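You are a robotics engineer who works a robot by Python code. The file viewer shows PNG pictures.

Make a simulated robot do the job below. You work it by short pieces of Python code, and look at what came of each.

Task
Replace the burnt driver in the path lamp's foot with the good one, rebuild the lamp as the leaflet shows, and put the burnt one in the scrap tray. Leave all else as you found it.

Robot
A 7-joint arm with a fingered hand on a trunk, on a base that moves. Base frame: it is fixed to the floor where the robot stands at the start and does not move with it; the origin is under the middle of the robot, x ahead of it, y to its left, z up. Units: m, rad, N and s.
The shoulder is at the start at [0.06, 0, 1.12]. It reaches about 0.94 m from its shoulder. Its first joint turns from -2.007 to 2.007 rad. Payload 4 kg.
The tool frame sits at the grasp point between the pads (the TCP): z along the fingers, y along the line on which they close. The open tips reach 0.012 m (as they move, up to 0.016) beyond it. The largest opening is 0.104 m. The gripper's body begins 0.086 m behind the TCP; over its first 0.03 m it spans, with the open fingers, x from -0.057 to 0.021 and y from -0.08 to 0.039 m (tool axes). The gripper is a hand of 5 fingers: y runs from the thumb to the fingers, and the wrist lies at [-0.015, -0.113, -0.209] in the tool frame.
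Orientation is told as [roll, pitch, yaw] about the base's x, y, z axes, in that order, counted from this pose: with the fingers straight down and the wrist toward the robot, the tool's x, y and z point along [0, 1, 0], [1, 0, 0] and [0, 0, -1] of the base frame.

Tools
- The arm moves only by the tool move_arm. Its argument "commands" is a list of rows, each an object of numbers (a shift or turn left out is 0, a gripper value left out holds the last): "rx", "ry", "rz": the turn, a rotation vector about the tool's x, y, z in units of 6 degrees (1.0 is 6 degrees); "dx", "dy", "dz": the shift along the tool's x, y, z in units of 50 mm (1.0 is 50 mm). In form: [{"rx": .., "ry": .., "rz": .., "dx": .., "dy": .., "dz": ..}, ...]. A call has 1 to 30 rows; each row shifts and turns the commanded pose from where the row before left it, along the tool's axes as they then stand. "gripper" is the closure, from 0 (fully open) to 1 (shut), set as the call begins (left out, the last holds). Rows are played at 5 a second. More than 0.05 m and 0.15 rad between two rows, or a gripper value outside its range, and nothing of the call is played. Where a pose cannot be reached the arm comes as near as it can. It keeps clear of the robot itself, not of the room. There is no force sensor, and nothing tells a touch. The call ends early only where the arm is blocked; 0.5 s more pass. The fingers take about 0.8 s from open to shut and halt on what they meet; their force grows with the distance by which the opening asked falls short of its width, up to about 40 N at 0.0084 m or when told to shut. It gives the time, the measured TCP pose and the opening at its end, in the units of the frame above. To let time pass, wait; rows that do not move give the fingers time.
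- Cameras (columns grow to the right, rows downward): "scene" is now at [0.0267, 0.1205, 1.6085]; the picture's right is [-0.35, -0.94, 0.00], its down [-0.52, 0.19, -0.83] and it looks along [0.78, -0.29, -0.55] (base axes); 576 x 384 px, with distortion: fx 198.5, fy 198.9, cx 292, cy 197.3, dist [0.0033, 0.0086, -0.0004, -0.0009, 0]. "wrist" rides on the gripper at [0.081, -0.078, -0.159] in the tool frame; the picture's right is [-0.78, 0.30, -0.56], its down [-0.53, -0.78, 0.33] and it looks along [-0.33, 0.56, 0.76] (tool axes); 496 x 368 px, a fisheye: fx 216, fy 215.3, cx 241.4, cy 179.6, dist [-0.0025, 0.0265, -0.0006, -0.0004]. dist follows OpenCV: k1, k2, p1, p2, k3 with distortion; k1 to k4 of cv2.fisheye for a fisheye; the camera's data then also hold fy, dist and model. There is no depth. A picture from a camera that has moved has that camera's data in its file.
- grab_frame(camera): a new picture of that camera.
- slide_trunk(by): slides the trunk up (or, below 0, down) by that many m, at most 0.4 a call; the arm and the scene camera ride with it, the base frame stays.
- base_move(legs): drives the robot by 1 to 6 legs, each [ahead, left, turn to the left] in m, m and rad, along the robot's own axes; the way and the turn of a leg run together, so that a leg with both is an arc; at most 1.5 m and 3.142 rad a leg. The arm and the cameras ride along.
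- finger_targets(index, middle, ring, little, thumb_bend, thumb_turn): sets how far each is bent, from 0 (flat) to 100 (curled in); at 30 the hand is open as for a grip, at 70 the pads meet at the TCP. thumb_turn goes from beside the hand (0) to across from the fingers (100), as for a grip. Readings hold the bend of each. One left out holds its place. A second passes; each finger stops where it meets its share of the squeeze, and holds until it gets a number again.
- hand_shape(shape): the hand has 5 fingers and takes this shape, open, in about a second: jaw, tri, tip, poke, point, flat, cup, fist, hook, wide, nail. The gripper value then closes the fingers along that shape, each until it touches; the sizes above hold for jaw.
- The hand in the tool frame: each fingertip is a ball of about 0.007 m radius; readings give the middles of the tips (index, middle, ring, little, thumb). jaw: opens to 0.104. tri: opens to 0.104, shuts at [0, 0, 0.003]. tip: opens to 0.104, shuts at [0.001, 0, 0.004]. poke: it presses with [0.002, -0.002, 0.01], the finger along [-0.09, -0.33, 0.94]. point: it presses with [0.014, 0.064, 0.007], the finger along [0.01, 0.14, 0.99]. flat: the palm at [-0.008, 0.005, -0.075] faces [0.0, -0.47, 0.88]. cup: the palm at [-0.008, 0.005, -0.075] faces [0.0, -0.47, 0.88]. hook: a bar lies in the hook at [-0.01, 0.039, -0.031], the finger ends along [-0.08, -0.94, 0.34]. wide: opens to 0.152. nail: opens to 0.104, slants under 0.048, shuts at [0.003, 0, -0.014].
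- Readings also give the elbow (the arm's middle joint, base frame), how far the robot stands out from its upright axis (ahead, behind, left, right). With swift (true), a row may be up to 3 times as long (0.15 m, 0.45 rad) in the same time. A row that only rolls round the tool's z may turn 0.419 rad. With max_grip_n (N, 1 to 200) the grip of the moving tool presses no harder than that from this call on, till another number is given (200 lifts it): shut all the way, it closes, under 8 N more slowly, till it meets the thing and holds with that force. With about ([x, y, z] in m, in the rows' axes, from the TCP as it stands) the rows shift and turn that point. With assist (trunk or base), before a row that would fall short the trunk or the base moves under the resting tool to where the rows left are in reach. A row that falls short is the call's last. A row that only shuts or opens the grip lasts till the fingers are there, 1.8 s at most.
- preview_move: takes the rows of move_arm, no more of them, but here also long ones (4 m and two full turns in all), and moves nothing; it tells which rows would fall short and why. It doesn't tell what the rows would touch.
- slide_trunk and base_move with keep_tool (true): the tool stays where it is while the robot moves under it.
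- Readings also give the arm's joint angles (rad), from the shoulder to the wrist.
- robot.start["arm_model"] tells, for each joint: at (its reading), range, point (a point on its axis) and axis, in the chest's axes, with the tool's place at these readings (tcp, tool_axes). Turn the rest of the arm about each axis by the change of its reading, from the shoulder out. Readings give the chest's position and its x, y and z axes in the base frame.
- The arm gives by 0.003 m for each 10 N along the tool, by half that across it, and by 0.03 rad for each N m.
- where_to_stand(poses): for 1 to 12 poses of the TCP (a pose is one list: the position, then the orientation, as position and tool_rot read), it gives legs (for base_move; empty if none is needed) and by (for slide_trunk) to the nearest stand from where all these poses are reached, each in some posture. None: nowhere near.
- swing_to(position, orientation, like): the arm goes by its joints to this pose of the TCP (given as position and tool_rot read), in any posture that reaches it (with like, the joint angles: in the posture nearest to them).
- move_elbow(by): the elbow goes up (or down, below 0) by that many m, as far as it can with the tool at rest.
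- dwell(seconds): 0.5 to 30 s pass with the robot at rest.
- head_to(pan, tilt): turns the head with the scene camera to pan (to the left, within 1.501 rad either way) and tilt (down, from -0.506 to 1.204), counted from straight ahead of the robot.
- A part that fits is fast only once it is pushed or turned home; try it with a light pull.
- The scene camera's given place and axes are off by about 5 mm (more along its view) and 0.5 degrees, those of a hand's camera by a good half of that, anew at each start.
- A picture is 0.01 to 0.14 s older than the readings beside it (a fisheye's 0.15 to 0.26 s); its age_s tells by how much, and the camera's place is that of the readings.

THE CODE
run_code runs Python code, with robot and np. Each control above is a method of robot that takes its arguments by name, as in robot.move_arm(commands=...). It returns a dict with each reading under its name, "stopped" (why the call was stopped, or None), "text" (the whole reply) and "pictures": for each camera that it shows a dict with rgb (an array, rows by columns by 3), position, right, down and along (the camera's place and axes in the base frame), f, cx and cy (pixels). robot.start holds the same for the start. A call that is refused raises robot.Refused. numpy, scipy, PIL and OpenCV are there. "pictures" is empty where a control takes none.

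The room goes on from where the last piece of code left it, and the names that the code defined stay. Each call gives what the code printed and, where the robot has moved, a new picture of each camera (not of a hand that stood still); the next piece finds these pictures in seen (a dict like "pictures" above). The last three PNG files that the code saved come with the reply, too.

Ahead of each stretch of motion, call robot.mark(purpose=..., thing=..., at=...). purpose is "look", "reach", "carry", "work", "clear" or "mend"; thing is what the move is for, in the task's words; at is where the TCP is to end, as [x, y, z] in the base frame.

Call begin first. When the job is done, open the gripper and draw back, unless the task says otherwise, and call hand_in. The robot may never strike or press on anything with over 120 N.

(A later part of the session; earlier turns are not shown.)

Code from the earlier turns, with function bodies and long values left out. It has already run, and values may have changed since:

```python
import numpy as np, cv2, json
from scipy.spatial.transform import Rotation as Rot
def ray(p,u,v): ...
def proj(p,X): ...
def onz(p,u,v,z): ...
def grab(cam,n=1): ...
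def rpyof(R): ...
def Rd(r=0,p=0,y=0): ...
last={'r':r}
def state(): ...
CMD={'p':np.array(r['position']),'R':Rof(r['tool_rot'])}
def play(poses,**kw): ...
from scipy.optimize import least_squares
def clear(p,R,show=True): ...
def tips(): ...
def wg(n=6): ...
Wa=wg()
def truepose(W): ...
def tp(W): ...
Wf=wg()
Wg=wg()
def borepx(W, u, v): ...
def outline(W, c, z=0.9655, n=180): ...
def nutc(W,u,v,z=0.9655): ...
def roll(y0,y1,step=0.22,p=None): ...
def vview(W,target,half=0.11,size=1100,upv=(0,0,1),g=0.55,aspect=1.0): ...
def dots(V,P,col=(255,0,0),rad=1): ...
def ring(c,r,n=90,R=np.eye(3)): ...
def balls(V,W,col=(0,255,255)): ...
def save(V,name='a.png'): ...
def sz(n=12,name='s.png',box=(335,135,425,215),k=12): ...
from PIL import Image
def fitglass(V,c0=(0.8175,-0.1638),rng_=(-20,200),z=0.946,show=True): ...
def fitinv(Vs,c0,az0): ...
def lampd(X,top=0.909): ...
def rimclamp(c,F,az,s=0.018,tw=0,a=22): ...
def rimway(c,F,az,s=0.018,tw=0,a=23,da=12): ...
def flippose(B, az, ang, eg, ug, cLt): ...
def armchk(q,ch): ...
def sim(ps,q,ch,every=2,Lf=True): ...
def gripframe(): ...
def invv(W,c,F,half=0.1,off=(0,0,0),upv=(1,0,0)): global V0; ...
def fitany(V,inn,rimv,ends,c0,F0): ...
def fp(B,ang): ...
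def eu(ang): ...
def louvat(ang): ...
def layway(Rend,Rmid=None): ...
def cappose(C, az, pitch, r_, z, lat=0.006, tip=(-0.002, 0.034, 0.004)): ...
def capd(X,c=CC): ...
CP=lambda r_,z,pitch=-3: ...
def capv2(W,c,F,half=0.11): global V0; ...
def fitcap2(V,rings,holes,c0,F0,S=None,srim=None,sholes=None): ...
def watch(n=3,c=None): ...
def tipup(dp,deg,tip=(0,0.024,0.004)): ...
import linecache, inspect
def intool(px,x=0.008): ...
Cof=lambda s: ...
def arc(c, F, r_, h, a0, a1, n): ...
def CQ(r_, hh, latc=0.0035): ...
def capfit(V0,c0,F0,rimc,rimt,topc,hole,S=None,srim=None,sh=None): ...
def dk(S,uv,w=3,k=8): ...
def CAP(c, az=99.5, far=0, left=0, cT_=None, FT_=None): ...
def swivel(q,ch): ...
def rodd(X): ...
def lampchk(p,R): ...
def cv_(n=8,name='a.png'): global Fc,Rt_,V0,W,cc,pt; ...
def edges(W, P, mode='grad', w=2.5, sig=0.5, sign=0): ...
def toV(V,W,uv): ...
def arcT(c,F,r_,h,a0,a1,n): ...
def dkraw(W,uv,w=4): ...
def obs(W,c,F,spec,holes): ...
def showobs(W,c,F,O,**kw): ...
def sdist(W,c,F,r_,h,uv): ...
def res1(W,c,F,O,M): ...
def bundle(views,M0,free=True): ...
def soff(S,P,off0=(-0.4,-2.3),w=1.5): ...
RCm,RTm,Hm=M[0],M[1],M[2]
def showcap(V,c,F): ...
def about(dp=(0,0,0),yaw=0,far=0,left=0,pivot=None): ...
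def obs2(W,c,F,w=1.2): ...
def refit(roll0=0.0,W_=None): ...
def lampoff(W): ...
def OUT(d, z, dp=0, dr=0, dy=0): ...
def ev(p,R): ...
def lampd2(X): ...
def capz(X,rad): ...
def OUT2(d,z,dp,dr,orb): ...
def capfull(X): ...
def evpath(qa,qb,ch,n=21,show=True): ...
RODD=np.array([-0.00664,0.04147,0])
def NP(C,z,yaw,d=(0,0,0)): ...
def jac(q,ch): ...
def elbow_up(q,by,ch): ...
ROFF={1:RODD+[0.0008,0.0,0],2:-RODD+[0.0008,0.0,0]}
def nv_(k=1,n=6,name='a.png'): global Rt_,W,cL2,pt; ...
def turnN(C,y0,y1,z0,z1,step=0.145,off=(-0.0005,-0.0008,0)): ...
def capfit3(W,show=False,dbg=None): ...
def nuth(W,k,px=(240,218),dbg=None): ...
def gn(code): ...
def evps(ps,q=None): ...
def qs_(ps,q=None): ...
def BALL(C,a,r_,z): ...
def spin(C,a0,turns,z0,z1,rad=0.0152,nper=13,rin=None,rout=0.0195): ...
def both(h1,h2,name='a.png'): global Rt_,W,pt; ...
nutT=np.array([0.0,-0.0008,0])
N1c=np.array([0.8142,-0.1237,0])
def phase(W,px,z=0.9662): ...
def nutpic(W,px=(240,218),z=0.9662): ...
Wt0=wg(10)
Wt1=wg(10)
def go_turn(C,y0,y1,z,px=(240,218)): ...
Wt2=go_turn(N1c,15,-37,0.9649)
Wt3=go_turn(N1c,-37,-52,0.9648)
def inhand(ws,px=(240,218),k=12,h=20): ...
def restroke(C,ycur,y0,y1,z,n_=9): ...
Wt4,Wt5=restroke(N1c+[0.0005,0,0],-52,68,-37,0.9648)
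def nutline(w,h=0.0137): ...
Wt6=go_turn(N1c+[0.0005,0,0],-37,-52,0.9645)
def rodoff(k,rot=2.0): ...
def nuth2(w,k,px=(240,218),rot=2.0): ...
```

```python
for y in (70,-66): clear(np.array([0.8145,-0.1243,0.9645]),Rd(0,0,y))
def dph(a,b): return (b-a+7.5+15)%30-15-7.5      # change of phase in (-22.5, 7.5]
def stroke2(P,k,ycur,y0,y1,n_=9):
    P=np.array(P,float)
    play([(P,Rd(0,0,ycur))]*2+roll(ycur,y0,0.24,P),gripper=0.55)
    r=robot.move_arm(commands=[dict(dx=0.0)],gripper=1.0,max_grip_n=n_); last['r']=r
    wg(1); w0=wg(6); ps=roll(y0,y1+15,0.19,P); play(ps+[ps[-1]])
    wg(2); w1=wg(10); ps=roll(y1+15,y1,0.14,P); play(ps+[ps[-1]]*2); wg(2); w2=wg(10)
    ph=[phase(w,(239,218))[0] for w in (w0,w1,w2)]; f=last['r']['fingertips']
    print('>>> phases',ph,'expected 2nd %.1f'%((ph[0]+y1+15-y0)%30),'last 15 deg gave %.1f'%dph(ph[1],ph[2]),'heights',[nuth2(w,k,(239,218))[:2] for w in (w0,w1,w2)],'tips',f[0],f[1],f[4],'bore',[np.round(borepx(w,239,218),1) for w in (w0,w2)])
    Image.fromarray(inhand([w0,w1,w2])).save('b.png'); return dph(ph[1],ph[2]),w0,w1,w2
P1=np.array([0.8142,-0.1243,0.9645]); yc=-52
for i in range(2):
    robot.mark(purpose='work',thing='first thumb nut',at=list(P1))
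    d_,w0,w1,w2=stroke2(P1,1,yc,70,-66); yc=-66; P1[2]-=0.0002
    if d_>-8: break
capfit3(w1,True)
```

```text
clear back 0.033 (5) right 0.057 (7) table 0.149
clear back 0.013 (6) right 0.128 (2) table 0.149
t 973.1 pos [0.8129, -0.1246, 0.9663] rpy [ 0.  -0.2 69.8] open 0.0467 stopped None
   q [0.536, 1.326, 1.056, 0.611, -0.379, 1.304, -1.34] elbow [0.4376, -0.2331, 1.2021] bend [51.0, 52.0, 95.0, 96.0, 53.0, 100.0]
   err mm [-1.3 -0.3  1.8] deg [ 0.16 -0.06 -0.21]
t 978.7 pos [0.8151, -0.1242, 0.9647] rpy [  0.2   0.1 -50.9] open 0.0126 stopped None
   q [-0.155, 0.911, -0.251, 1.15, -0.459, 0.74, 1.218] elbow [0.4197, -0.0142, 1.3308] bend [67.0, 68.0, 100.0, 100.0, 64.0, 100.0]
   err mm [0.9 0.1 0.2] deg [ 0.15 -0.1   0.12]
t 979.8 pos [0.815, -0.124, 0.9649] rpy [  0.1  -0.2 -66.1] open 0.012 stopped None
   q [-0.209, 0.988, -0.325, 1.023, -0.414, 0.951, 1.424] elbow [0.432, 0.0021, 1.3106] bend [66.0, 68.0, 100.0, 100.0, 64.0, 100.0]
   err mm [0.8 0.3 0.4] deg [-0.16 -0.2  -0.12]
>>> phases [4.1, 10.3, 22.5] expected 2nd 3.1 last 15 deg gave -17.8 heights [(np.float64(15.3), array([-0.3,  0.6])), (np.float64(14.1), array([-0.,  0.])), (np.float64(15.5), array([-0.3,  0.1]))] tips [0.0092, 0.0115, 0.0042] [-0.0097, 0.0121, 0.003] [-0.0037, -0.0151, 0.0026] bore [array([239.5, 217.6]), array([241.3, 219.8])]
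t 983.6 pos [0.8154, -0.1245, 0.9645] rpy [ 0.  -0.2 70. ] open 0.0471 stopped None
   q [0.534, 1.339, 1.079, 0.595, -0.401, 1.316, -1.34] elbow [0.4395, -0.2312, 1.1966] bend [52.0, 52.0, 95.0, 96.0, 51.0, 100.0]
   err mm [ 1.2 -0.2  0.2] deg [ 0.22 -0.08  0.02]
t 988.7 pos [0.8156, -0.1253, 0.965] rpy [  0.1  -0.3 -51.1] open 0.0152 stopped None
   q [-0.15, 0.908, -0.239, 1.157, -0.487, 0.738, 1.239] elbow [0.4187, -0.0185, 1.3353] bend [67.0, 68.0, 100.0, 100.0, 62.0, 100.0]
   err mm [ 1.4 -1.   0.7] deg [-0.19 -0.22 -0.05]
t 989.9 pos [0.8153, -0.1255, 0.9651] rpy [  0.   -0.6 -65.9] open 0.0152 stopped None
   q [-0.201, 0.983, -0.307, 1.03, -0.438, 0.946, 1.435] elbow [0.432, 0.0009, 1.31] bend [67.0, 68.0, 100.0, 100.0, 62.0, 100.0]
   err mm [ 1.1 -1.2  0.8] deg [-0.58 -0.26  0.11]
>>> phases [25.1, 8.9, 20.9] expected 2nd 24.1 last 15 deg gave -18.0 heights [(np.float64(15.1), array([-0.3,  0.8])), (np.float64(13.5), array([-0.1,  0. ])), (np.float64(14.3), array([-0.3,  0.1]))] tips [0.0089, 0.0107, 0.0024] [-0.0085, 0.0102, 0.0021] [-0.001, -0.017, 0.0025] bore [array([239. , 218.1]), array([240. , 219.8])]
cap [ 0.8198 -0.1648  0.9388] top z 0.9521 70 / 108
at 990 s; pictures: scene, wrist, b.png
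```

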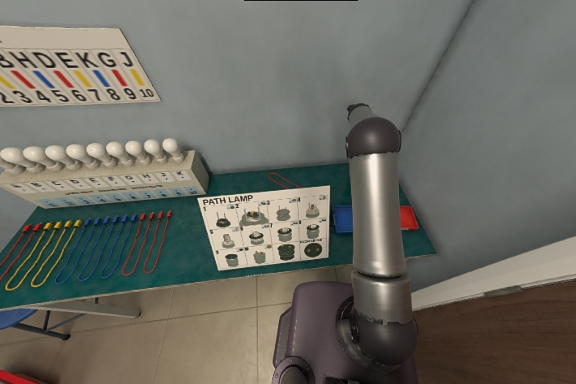

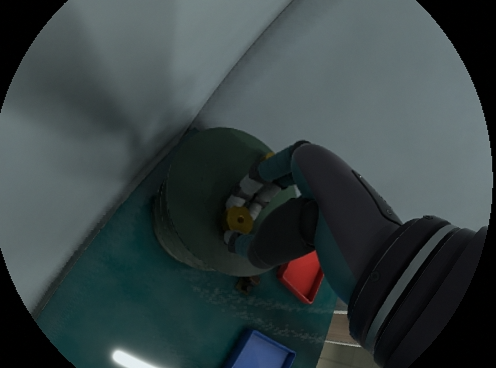

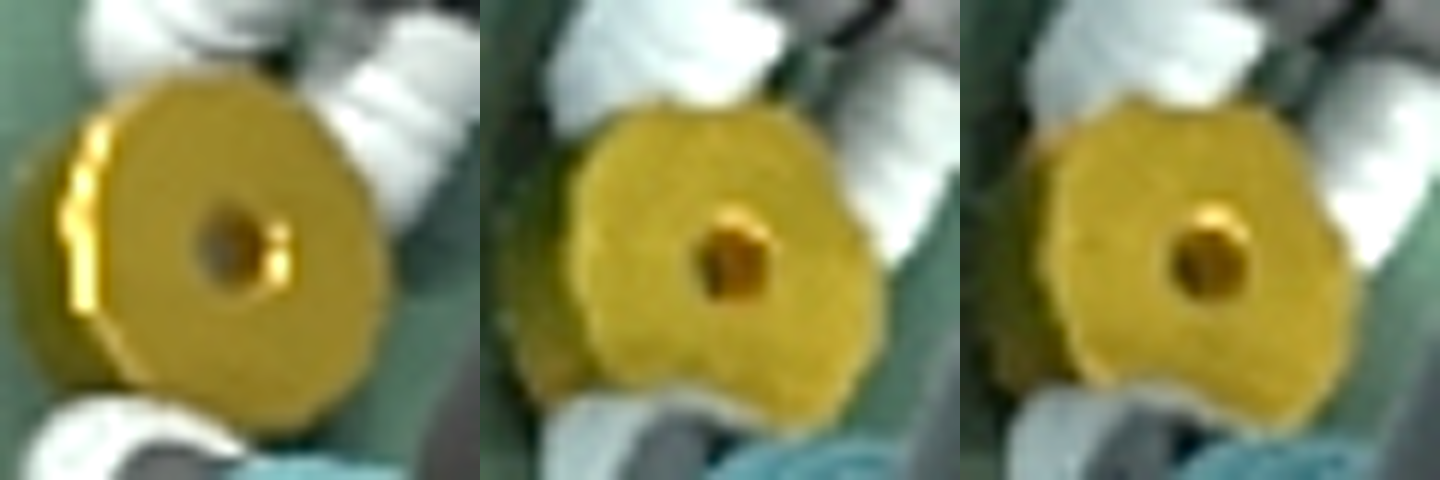

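```python
c=capfit3(w2,True,dbg='a.png'); print(proj(w2,c+rodoff(2)+[0,0,Hm+0.0143]))
V=vview(w2,c+[0,0,0.02],half=0.075,size=1000,g=0.5); dots(V,ring(c+rodoff(2)+[0,0,Hm+0.0143],0.014,40)); dots(V,ring(c+rodoff(1)+[0,0,Hm+0.0143],0.014,40)); balls(V,w2); save(V,'b.png')
print(last['r']['text'])
```

```text
cap [ 0.8217 -0.1641  0.9399] top z 0.9532 83 / 122
[[274.89773011 163.41509949]]
time_s: 989.9
position: [0.8153, -0.1255, 0.9651]
tool_rot: [0.0, -0.011, -1.15]
opening: 0.0152
shape: tri
bend: [67.0, 68.0, 100.0, 100.0, 62.0, 100.0]
fingertips: [[0.0089, 0.0107, 0.0024], [-0.0085, 0.0102, 0.0021], [-0.0254, -0.0041, -0.0664], [-0.036, -0.0061, -0.0702], [-0.001, -0.017, 0.0025]]
joint angles: [-0.201, 0.983, -0.307, 1.03, -0.438, 0.946, 1.435]
elbow: [0.432, 0.0009, 1.31]
joints allow a turn about the tool's z of: [0.698, -2.618]
trunk travel left (down, up): [-0.698, 0.292]
robot x, y, heading: [0.0871, -0.0598, 0.004]
stands out: [0.765, 0.276, 0.276, 0.276]
chest position: [0.0862, -0.0594, 1.118]
chest axes: [[1.0, 0.0027, -0.0017], [-0.0027, 1.0, -0.0007], [0.0017, 0.0007, 1.0]]
head pan, tilt: [0.15, 0.951]
at 990 s; pictures: a.png, b.png
```

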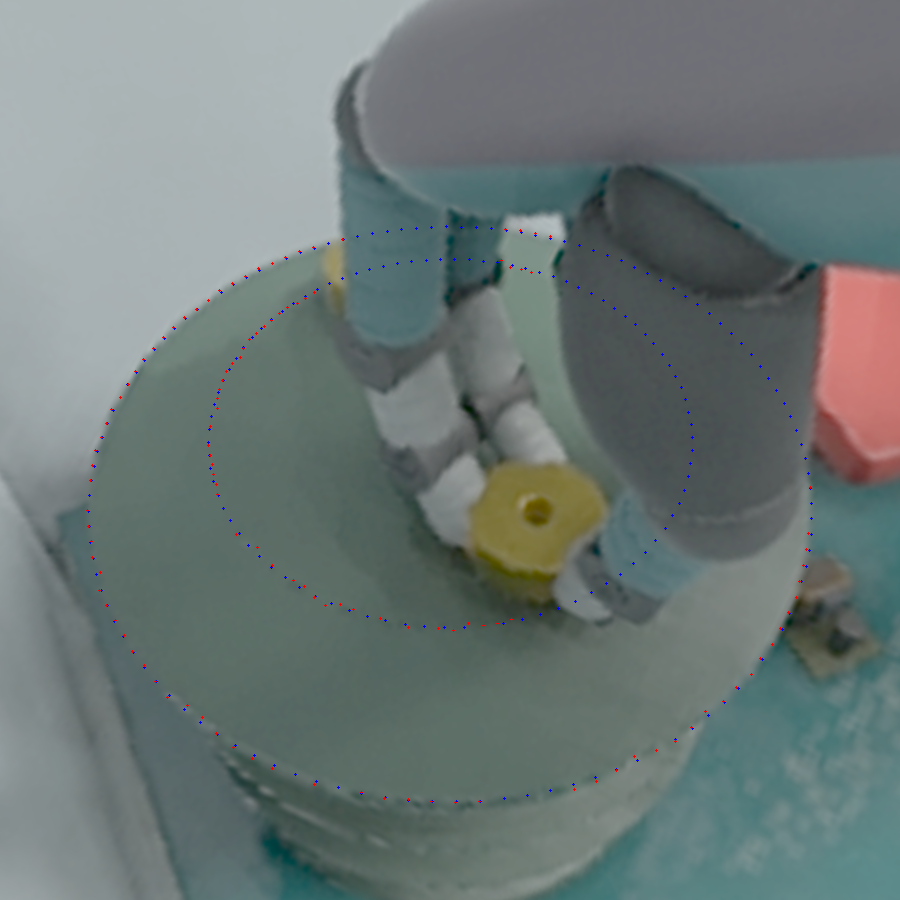

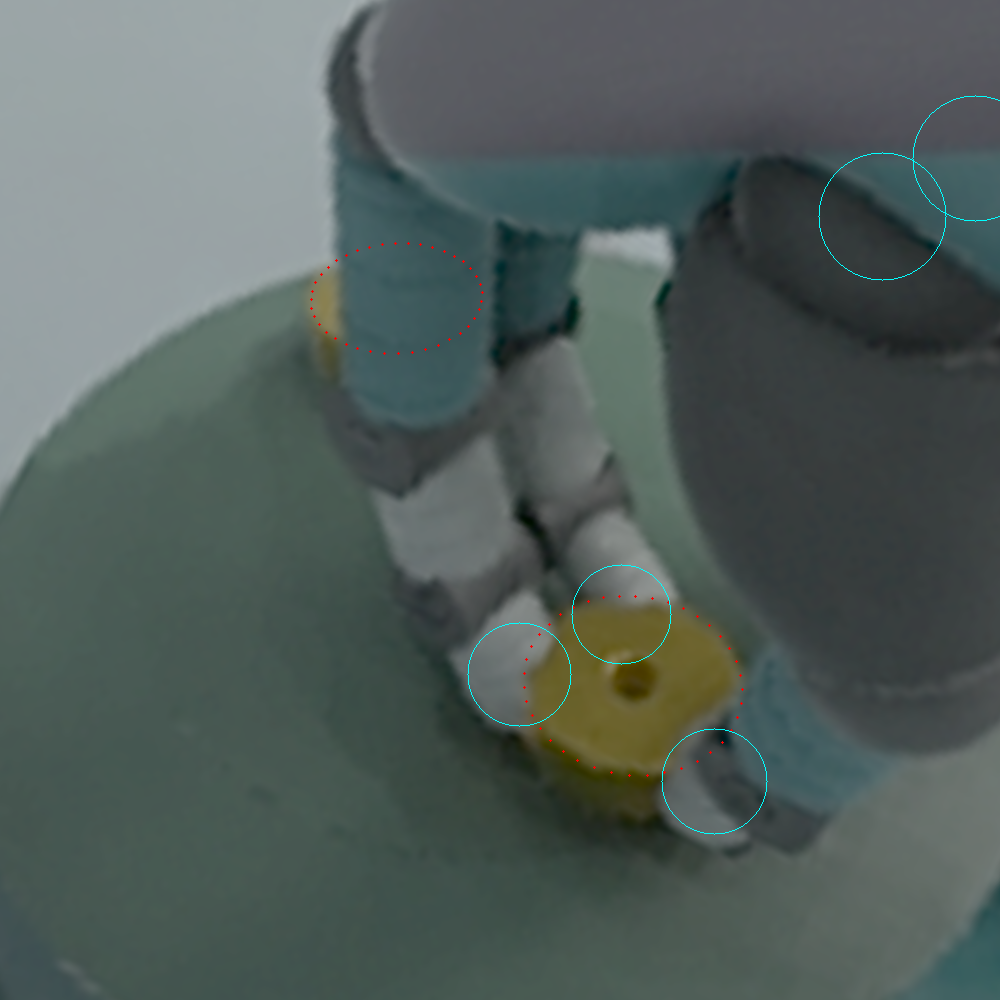

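```python
def regrip(C,ycur,y0,z,n_=10):
    ps=[NP(C,z,ycur)]*2+turnN(C,ycur,y0,z,z,off=nutT); play(ps[:2]+ps[2:],gripper=0.55)
    wg(2); wo=wg(8)
    r=robot.move_arm(commands=[dict(dx=0.0)],gripper=1.0,max_grip_n=n_); last['r']=r
    wg(2); w0=wg(6); print('>>> open',np.round(borepx(wo,239,218),1),phase(wo,(239,218)),'gripped',np.round(borepx(w0,239,218),1),phase(w0,(239,218)),r['opening']); return wo,w0
N1c=np.array([0.8148,-0.1246,0])
robot.mark(purpose='work',thing='first thumb nut',at=[0.8148,-0.1246,0.9642])
wo,w0=regrip(N1c,-66,70,0.9644); print(nuth2(wo,1,(239,218))); nutline(wo,0.0143)
w1=go_turn(N1c,70,25,0.9643); print(nuth2(w1,1,(239,218)))
Image.fromarray(inhand([wo,w0,w1])).save('b.png')
```

```text
t 994.2 pos [0.8165, -0.1244, 0.9644] rpy [-0.2 -0.1 69.9] open 0.047 stopped None
   q [0.536, 1.342, 1.089, 0.6, -0.417, 1.307, -1.337] elbow [0.4406, -0.2314, 1.1984] bend [52.0, 52.0, 95.0, 96.0, 52.0, 100.0]
   err mm [ 1.4 -0.6  0. ] deg [ 0.03 -0.25 -0.1 ]
>>> open [238.3 216.3] (23.0, 0.17) gripped [237.8 217.3] (21.3, 0.1) 0.0187
(np.float64(14.3), array([-0.5,  1. ]), np.float64(25.0))
nuts [ 0.8109 -0.1234  0.9672] [ 0.8282 -0.2059  0.9672] line 101.8 apart 0.0842 mid - cap [0.1 0.9]
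t 997.9 pos [0.8165, -0.1271, 0.9642] rpy [ 0.1 -0.2 24.8] open 0.0131 stopped None
   q [0.635, 1.056, 0.827, 1.145, -0.457, 0.618, -0.459] elbow [0.392, -0.2407, 1.291] bend [65.0, 71.0, 100.0, 100.0, 65.0, 100.0]
   err mm [ 1.  -2.8 -0.1] deg [ 0.18 -0.11 -0.19]
   [0.0087, 0.0142, 0.004] [-0.0086, 0.0075, 0.0014] [-0.0043, -0.0138, 0.0021]
   bore (np.float64(237.64), np.float64(217.49)) phase (11.8, 0.17)
(np.float64(21.3), array([0.1, 0.2]), np.float64(-20.0))
at 998 s; pictures: scene, wrist, b.png
```

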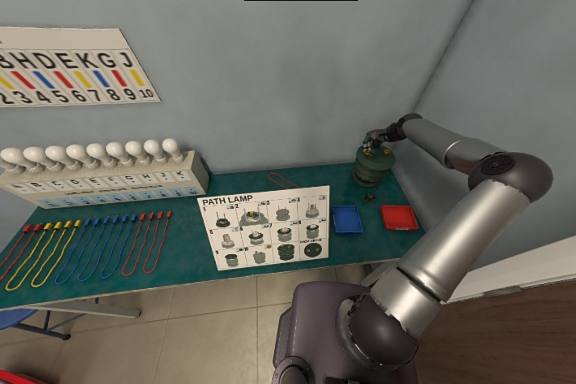

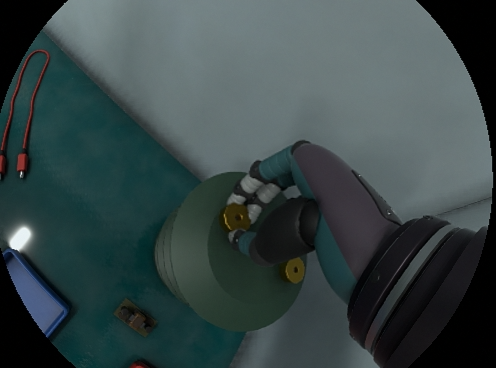

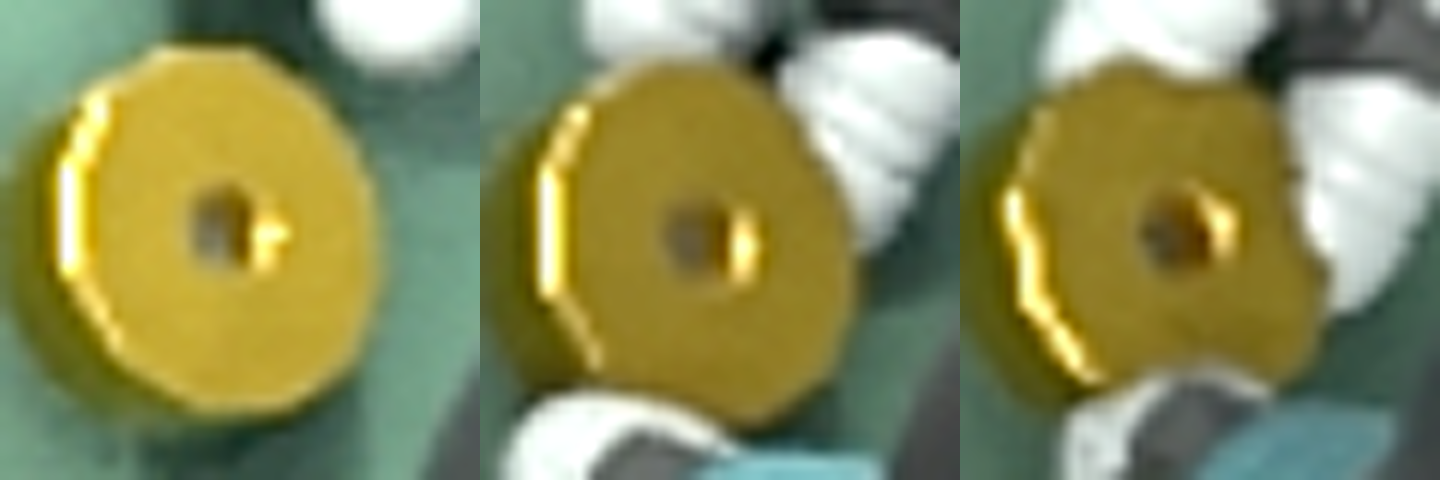

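```python
c=capfit3(w1,True,dbg='a.png'); pw,Rw=truepose(w1)
X1=onz(w1,*borepx(w1,238,217),0.9672); X2=onz(w1,*borepx(w1,294,270),0.9672); d=X1-X2; print(X1.round(4),X2.round(4),np.degrees(np.arctan2(d[1],d[0])),np.linalg.norm(d),pw)
V=vview(w1,pw+[0,0,0.005],half=0.04,size=1000,g=0.55); balls(V,w1); save(V,'b.png')
Sx=sz(10,'s.png',(340,120,420,200),11)
```

```text
cap [ 0.815  -0.1648  0.9392] top z 0.9525 31 / 57
[ 0.8114 -0.125   0.9672] [ 0.8284 -0.2065  0.9672] 101.78232513446233 0.08325412902673356 [ 0.81518471 -0.12764645  0.96188034]
at 998 s; pictures: a.png, b.png, s.png
```

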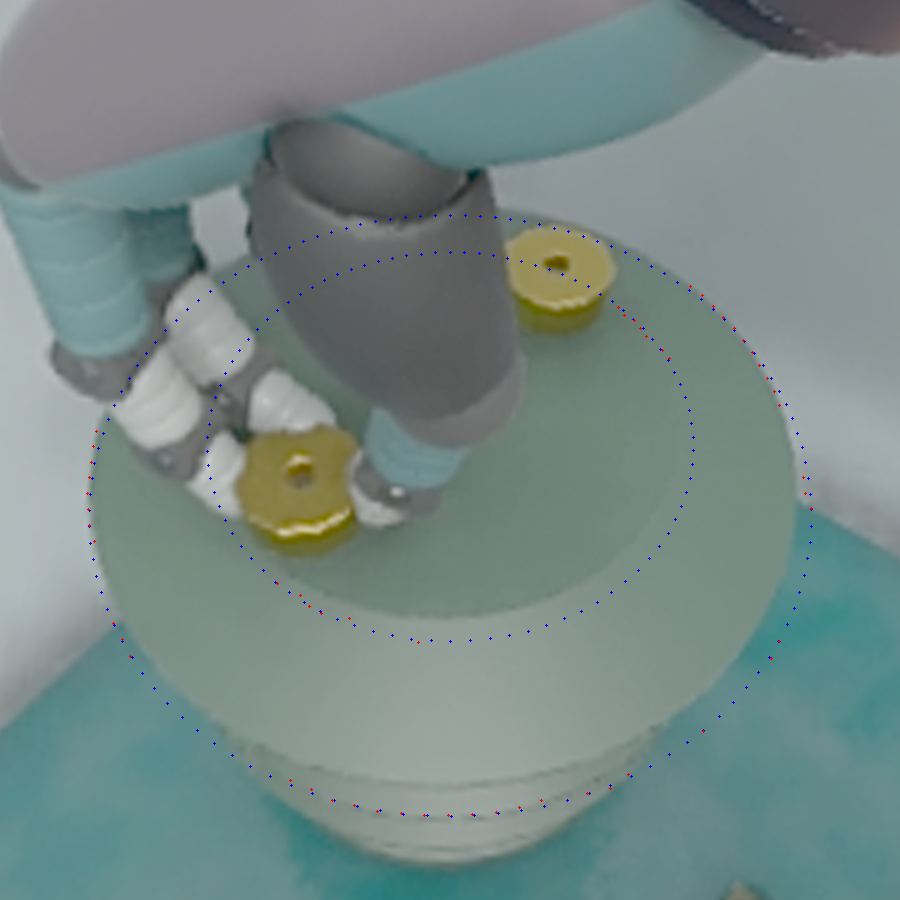

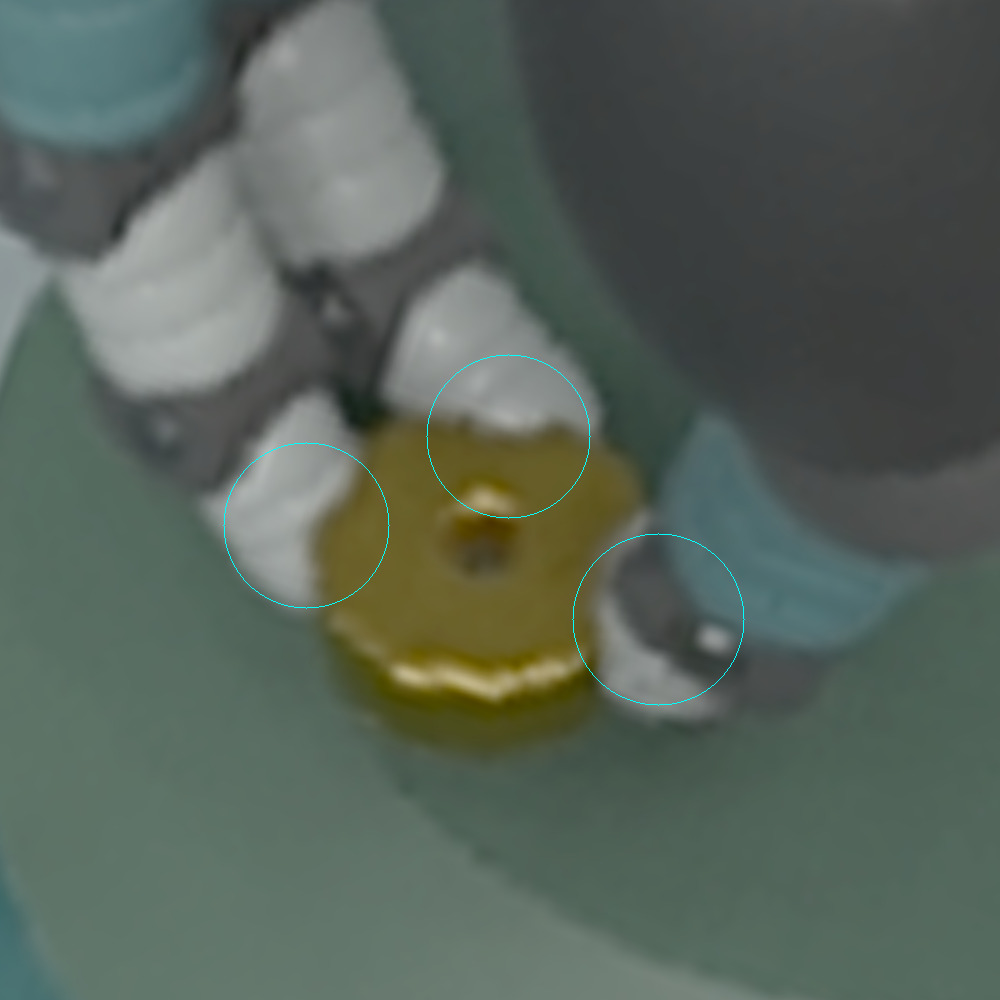

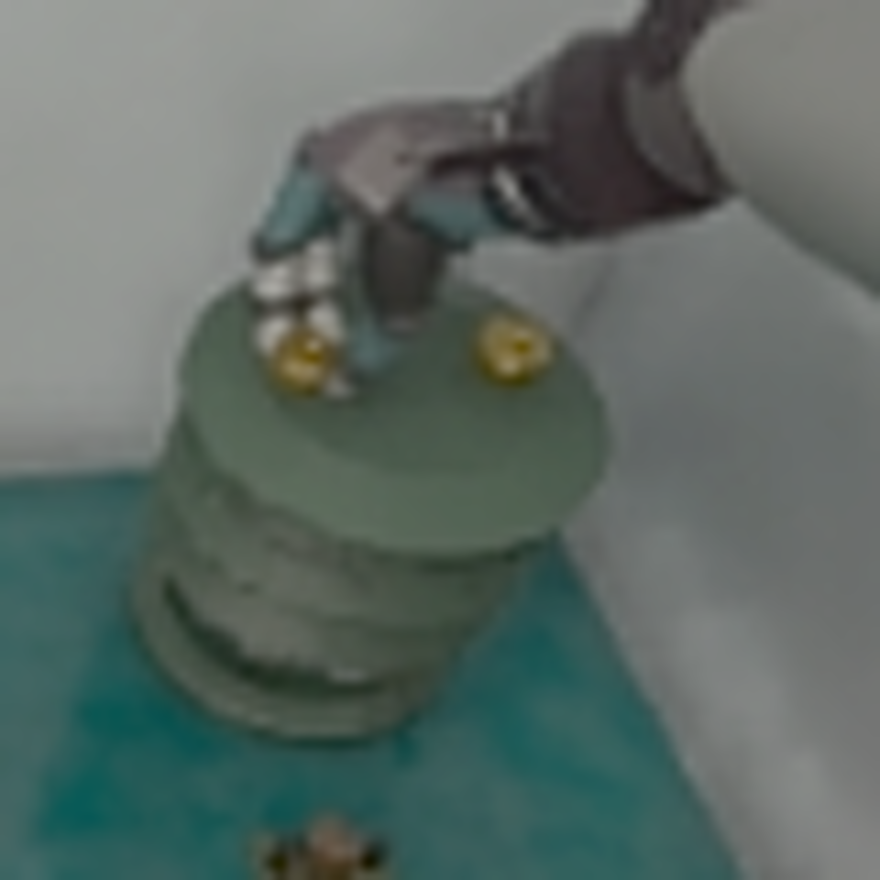

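```python
import re
s3=inspect.getsource(capfit3).replace("c=np.array([0.8165,-0.1642,ZTOP-Hm])","c=np.array([CAP0[0],CAP0[1],ZTOP-Hm])"); CAP0=[0.8200,-0.1648]; exec(s3)
print(nuth2(w1,1,(238,217))); capfit3(w1,True)
N1c=np.array([0.8130,-0.1222,0])
def chk_(w,k):
    c=capfit3(w); pw,Rw=truepose(w); X=c+rodoff(k,2.5); print('   height',nuth2(w,k,(239,218))[:2],'cap',c.round(4),'rod - TCP mm',((X-pw)[:2]*1000).round(1),'TCP over cap %.1f'%((pw[2]-c[2]-Hm)*1000))
chk_(w1,1)
w2=go_turn(N1c,25,-20,0.9643); chk_(w2,1)
Image.fromarray(inhand([w0,w1,w2])).save('b.png')
```

```text
(np.float64(13.9), array([0. , 0.1]), np.float64(-20.0))
cap [ 0.8207 -0.1667  0.9381] top z 0.9514 99 / 139
   height (np.float64(13.9), array([0. , 0.1])) cap [ 0.8207 -0.1667  0.9381] rod - TCP mm [-2.9  2.1] TCP over cap 10.5
t 999.7 pos [0.8129, -0.1268, 0.9642] rpy [  0.3   0.1 -20.1] open 0.0104 stopped None
   q [0.119, 0.826, 0.063, 1.29, -0.487, 0.438, 0.646] elbow [0.3996, -0.0898, 1.3554] bend [65.0, 70.0, 100.0, 100.0, 65.0, 100.0]
   err mm [-0.9 -4.3 -0.1] deg [ 0.29 -0.04 -0.11]
   [0.0094, 0.0133, 0.0036] [-0.009, 0.0075, 0.0024] [-0.0058, -0.0136, 0.0021]
code33:13: RuntimeWarning: invalid value encountered in divide
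  g=-(pr[:,8:]-pr[:,:-8]); g=np.clip(g-0.6*g.max(1,keepdims=True),0,None); r=(g*rr[4:-4]).sum(1)/g.sum(1)
Traceback (most recent call last):
  File "code481", line 8, in <module>
    w2=go_turn(N1c,25,-20,0.9643); chk_(w2,1)
  File "code473", line 3, in go_turn
    wg(2); w=wg(12); print('   bore',borepx(w,*px),'phase',phase(w,px)); return w
                                                           ~~~~~^^^^^^
  File "code472", line 5, in phase
    x=least_squares(lambda x:(A@x-r_o)*1000,np.r_[0.014,np.zeros(6)],loss='cauchy',f_scale=0.2,x_scale=0.001).x
      ~~~~~~~~~~~~~^^^^^^^^^^^^^^^^^^^^^^^^^^^^^^^^^^^^^^^^^^^^^^^^^^^^^^^^^^^^^^^^^^^^^^^^^^^^^^^^^^^^^^^^^^
ValueError: Residuals are not finite in the initial point.
at 1000 s; pictures: scene, wrist
```

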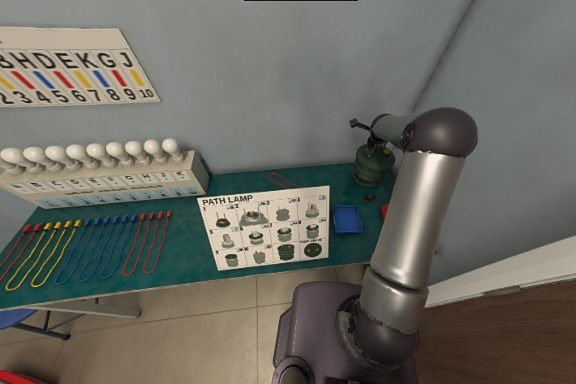

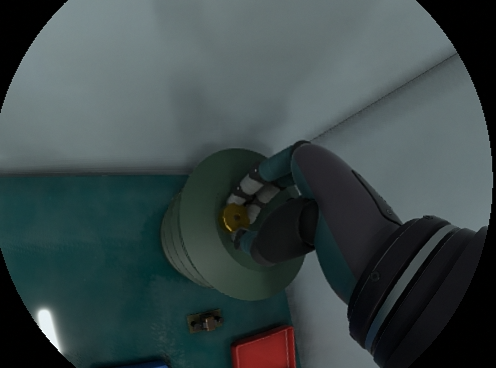

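```python
wg(2); w2=wg(12); chk_(w2,1); tp(w2); print(borepx(w2,237,217))
Image.fromarray(inhand([w0,w1,w2])).save('b.png')
c=capfit3(w2,True); V=vview(w2,c+[0,0,0.02],half=0.095,size=1000,g=0.5); dots(V,ring(c+rodoff(2,2.5)+[0,0,Hm+0.0143],0.014,40)); dots(V,ring(c+rodoff(1,2.5)+[0,0,Hm+0.0143],0.014,40)); dots(V,ring(c+[0,0,0.001],RCm,120),(0,0,255)); balls(V,w2); save(V,'a.png')
```

```text
height (np.float64(14.4), array([-0.3, -0.1])) cap [ 0.8209 -0.1637  0.9387] rod - TCP mm [-0.1  4. ] TCP over cap 11.0
true [ 0.8126 -0.1265  0.963 ] [  0.26   0.09 -20.25] minus cmd [-1.2 -4.1 -1.3]
(np.float64(237.04), np.float64(217.24))
cap [ 0.8209 -0.1637  0.9387] top z 0.9520 109 / 152
at 1000 s; pictures: b.png, a.png
```

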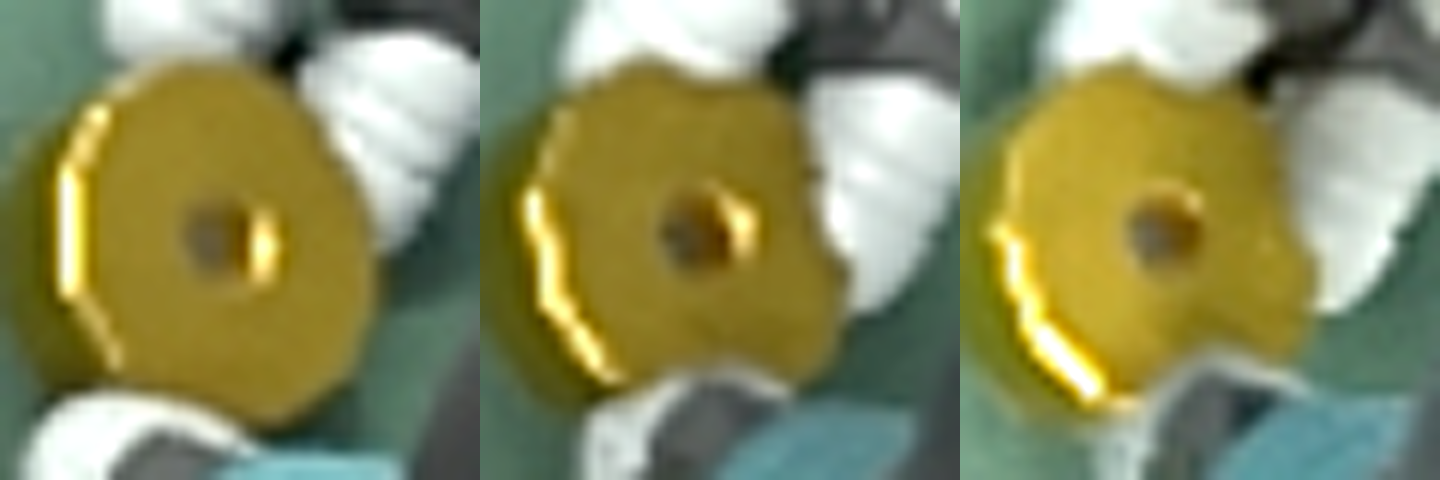

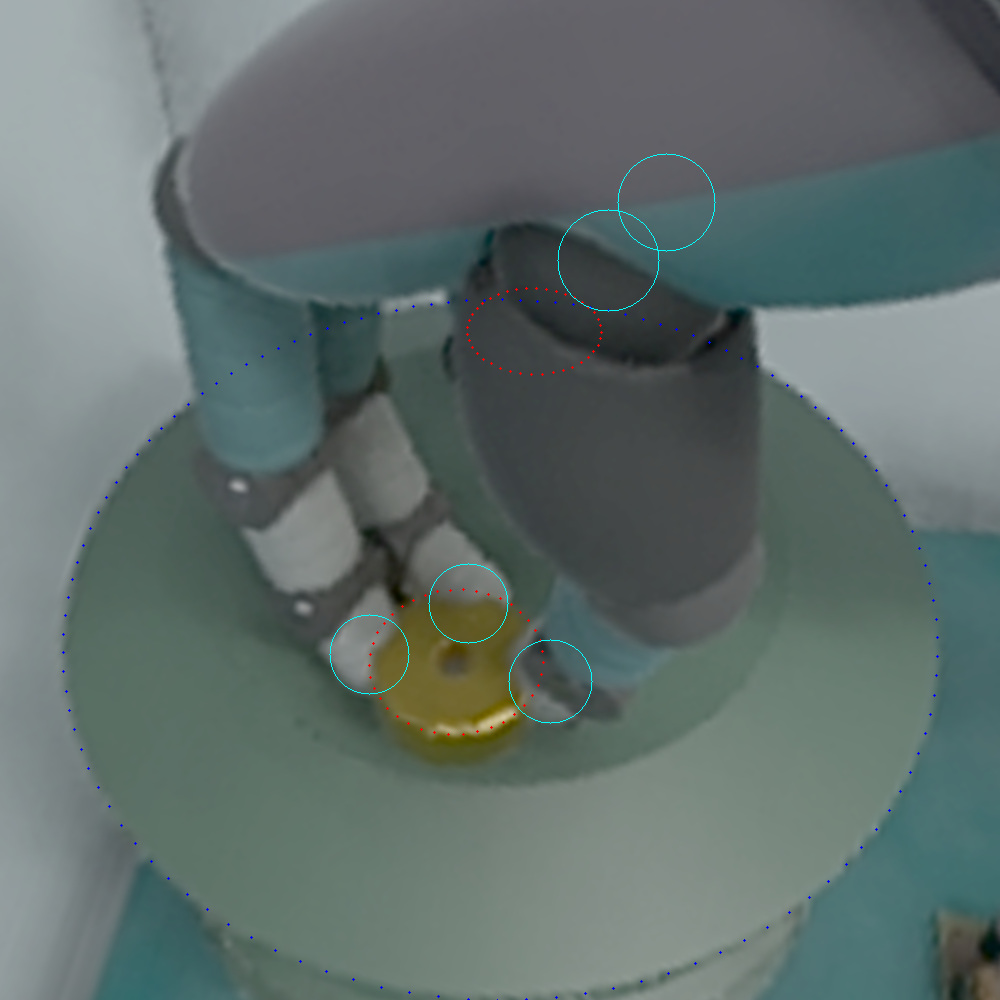

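```python
def phase(W,px,z=0.9665):
    b=borepx(W,*px); c_n=onz(W,*b,z)
    with np.errstate(all='ignore'): th,r_o=outline(W,c_n,z)
    ok=np.isfinite(r_o); th,r_o=th[ok],r_o[ok]
    A=np.stack([np.ones_like(th),np.cos(th),np.sin(th),np.cos(2*th),np.sin(2*th),np.cos(12*th),np.sin(12*th)],1)
    x=least_squares(lambda x:(A@x-r_o)*1000,np.r_[0.014,np.zeros(6)],loss='cauchy',f_scale=0.2,x_scale=0.001).x
    return round(float(np.degrees(np.arctan2(x[6],x[5])/12)%30),1),round(float(np.hypot(x[5],x[6])*1000),2)
play([(CMD['p'].copy(),CMD['R'])]*3,gripper=0.55); tips()
wg(2); w3_=wg(12); tp(w3_); chk_(w3_,1); print(borepx(w3_,238,218),phase(w3_,(238,218)))
Image.fromarray(np.hstack([nutpic(wo,(238,216)),nutpic(w3_,(238,218))])).save('a.png')
```

```text
t 1002.1 pos [0.8152, -0.1224, 0.9646] rpy [  0.2   0.1 -19.8] open 0.0469 stopped None
   q [0.112, 0.827, 0.065, 1.286, -0.487, 0.443, 0.646] elbow [0.3987, -0.0892, 1.3552] bend [52.0, 52.0, 95.0, 96.0, 52.0, 100.0]
   err mm [1.4 0.1 0.3] deg [0.2  0.05 0.18]
tips [[0.0079, 0.0298, 0.0049], [-0.0089, 0.0305, 0.0033], [-0.0246, -0.0068, -0.056], [-0.0363, -0.0081, -0.0618], [-0.0002, -0.0317, 0.0032]] open 0.0469
true [ 0.8148 -0.1218  0.9633] [  0.23   0.04 -19.97] minus cmd [ 1.   0.7 -1. ]
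   height (np.float64(13.9), array([-0.1, -0.1])) cap [ 0.8216 -0.1643  0.9387] rod - TCP mm [-1.6 -1.5] TCP over cap 11.3
(np.float64(241.66), np.float64(219.69)) (10.5, 0.18)
at 1002 s; pictures: scene, wrist, a.png
```

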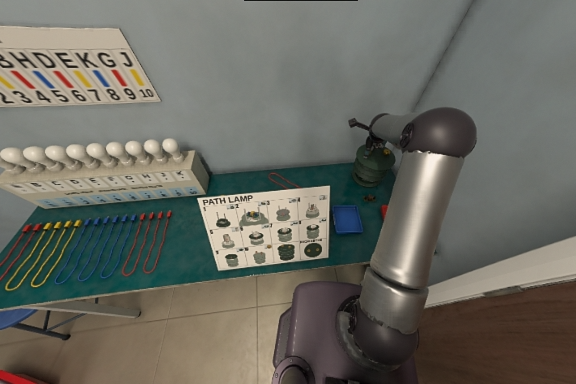

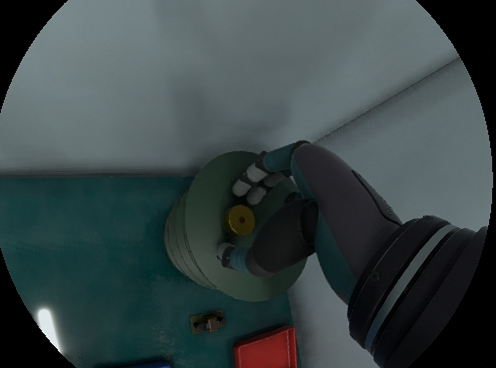

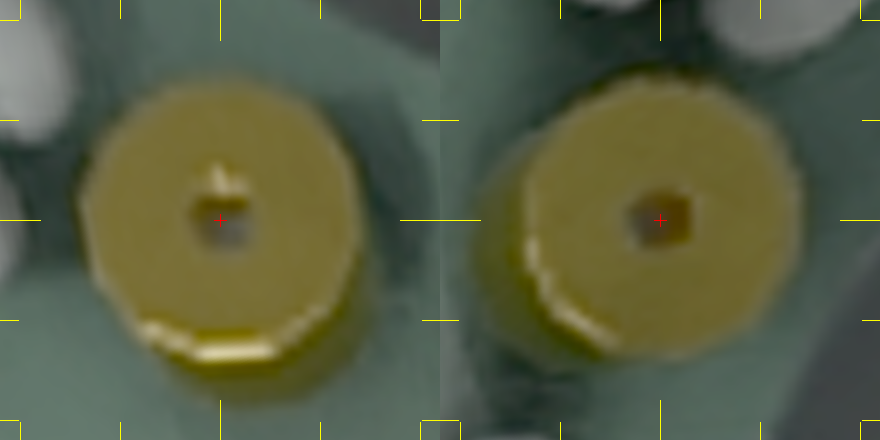

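```python
def testturn(P,k,y0,y1,n_=15,px=(239,218)):
    P=np.array(P,float); play([(P,Rd(0,0,y0))]*2)
    r=robot.move_arm(commands=[dict(dx=0.0)],gripper=1.0,max_grip_n=n_); last['r']=r
    wg(2); wa=wg(4); f=r['fingertips']; print('   gripped',r['opening'],f[0],f[1],f[4],np.round(borepx(wa,*px),1))
    ps=roll(y0,y1,0.1,P); play(ps+[ps[-1]]*2); f=last['r']['fingertips']; wg(2); wb=wg(4); print('   turned',last['r']['opening'],f[0],f[1],f[4],np.round(borepx(wb,*px),1))
    play([ps[-1]]*3,gripper=0.55); wg(2); wc=wg(12); chk_(wc,k); print('>>> phase',phase(wc,px))
    Image.fromarray(inhand([wa,wb,wc])).save('b.png'); return wc
P1=CMD['p']+[-0.0013,-0.0012,0.0003]; print(P1)
robot.mark(purpose='work',thing='first thumb nut',at=[float(v) for v in P1])
w4=testturn(P1,1,-20,-42)
Image.fromarray(np.hstack([nutpic(w3_,(241,219)),nutpic(w4)])).save('a.png')
```

```text
[ 0.81245175 -0.12367362  0.9646    ]
t 1002.7 pos [0.8148, -0.1241, 0.9654] rpy [  0.2   0.1 -19.8] open 0.0469 stopped None
   q [0.115, 0.824, 0.066, 1.292, -0.487, 0.44, 0.644] elbow [0.3994, -0.0894, 1.3566] bend [52.0, 52.0, 95.0, 96.0, 52.0, 100.0]
   err mm [ 2.3 -0.4  0.8] deg [0.2  0.05 0.18]
   gripped 0.0199 [0.0086, 0.0173, 0.003] [-0.0081, 0.0161, 0.0043] [-0.0003, -0.0189, 0.0031] [239.5 218.1]
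t 1005.8 pos [0.8132, -0.123, 0.9639] rpy [ -0.1   0.1 -41.8] open 0.02 stopped None
   q [-0.096, 0.871, -0.173, 1.213, -0.504, 0.632, 1.094] elbow [0.4128, -0.0339, 1.3448] bend [63.0, 64.0, 100.0, 100.0, 62.0, 100.0]
   err mm [ 0.7  0.7 -0.7] deg [0.03 0.12 0.17]
   turned 0.02 [0.0088, 0.0164, 0.0032] [-0.0088, 0.0151, 0.003] [-0.0011, -0.0189, 0.0033] [240.2 218.6]
t 1007.3 pos [0.8131, -0.1233, 0.9659] rpy [ -0.1   0.1 -42. ] open 0.0474 stopped None
   q [-0.096, 0.873, -0.173, 1.211, -0.504, 0.635, 1.094] elbow [0.4128, -0.0339, 1.3448] bend [52.0, 52.0, 95.0, 96.0, 52.0, 100.0]
   err mm [0.6 0.4 1.3] deg [-0.01  0.16  0.  ]
   height (np.float64(14.3), array([-0.4, -0. ])) cap [ 0.8238 -0.1631  0.9384] rod - TCP mm [-0.7  1. ] TCP over cap 12.0
>>> phase (28.8, 0.2)
at 1007 s; pictures: scene, wrist, b.png, a.png
```

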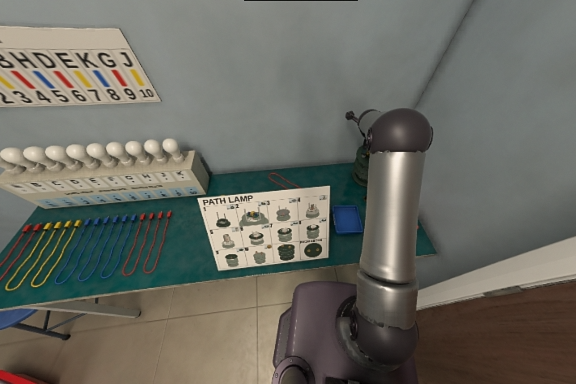

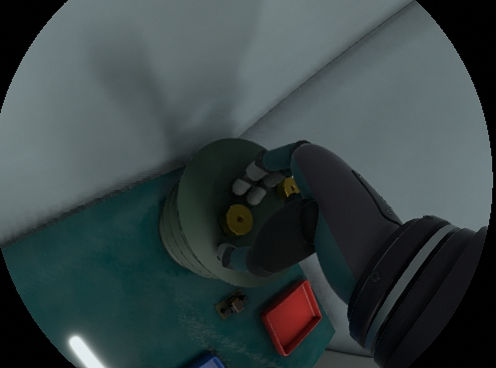

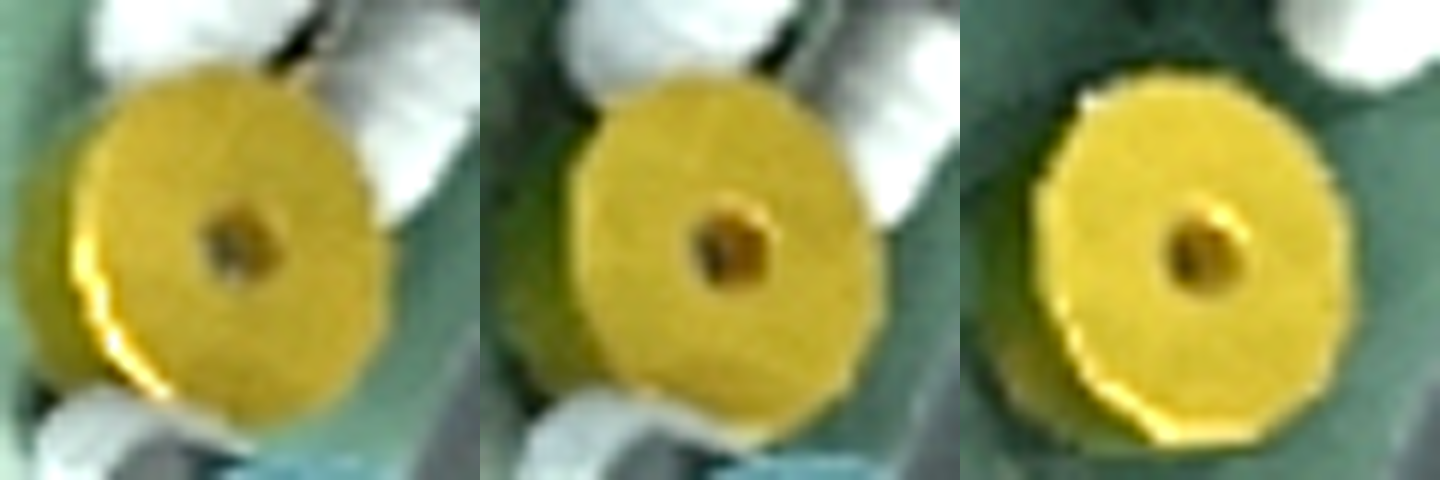

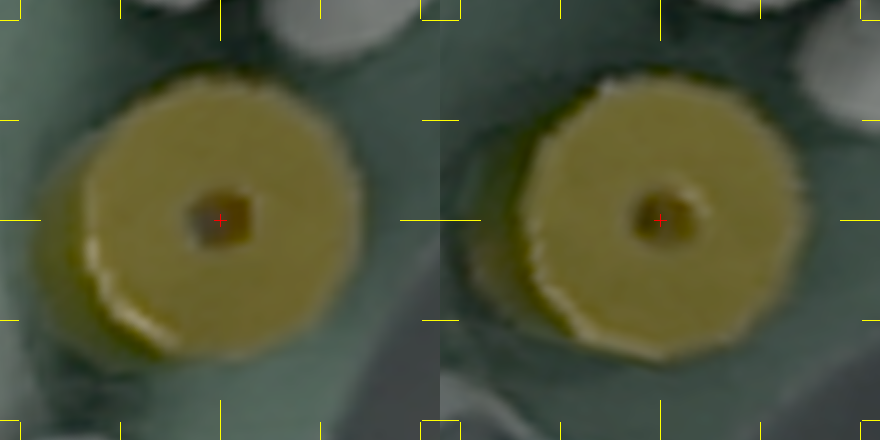

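```python
wg(2); w=wg(12); chk_(w,1); print(phase(w,(239,218))); nutline(w,0.0143)
Image.fromarray(w['rgb']).resize((992,736),Image.LANCZOS).save('a.png')
s=grab('scene',6); Image.fromarray(s['rgb']).resize((1152,768),Image.LANCZOS).save('c.png')
print(CMD['p'],rpyof(CMD['R']),state()[0])
print(last['r']['text'])
```

```text
height (np.float64(14.0), array([-0.3, -0. ])) cap [ 0.8237 -0.1632  0.9385] rod - TCP mm [-0.8  1. ] TCP over cap 11.9
(28.6, 0.21)
nuts [ 0.8155 -0.122   0.9661] [ 0.8268 -0.2023  0.9661] line 98.0 apart 0.0810 mid - cap [-2.6  1. ]
[ 0.81245175 -0.12367362  0.9646    ] [ 0.          0.         -0.73303829] [ 0.8131 -0.1233  0.9659]
time_s: 1007.3
position: [0.8131, -0.1233, 0.9659]
tool_rot: [-0.002, 0.002, -0.733]
opening: 0.0474
shape: tri
bend: [52.0, 52.0, 95.0, 96.0, 52.0, 100.0]
fingertips: [[0.0089, 0.0311, 0.0039], [-0.0086, 0.0297, 0.0034], [-0.0247, -0.0069, -0.0564], [-0.036, -0.0089, -0.0614], [0.0009, -0.0327, 0.0026]]
joint angles: [-0.096, 0.873, -0.173, 1.211, -0.504, 0.635, 1.094]
elbow: [0.4128, -0.0339, 1.3448]
joints allow a turn about the tool's z of: [1.047, -2.094]
trunk travel left (down, up): [-0.698, 0.292]
robot x, y, heading: [0.0871, -0.0598, 0.004]
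stands out: [0.782, 0.276, 0.276, 0.276]
chest position: [0.0866, -0.0581, 1.119]
chest axes: [[1.0, 0.0027, -0.0021], [-0.0027, 1.0, -0.0007], [0.0021, 0.0007, 1.0]]
head pan, tilt: [0.15, 0.951]
at 1007 s; pictures: a.png, c.png
```

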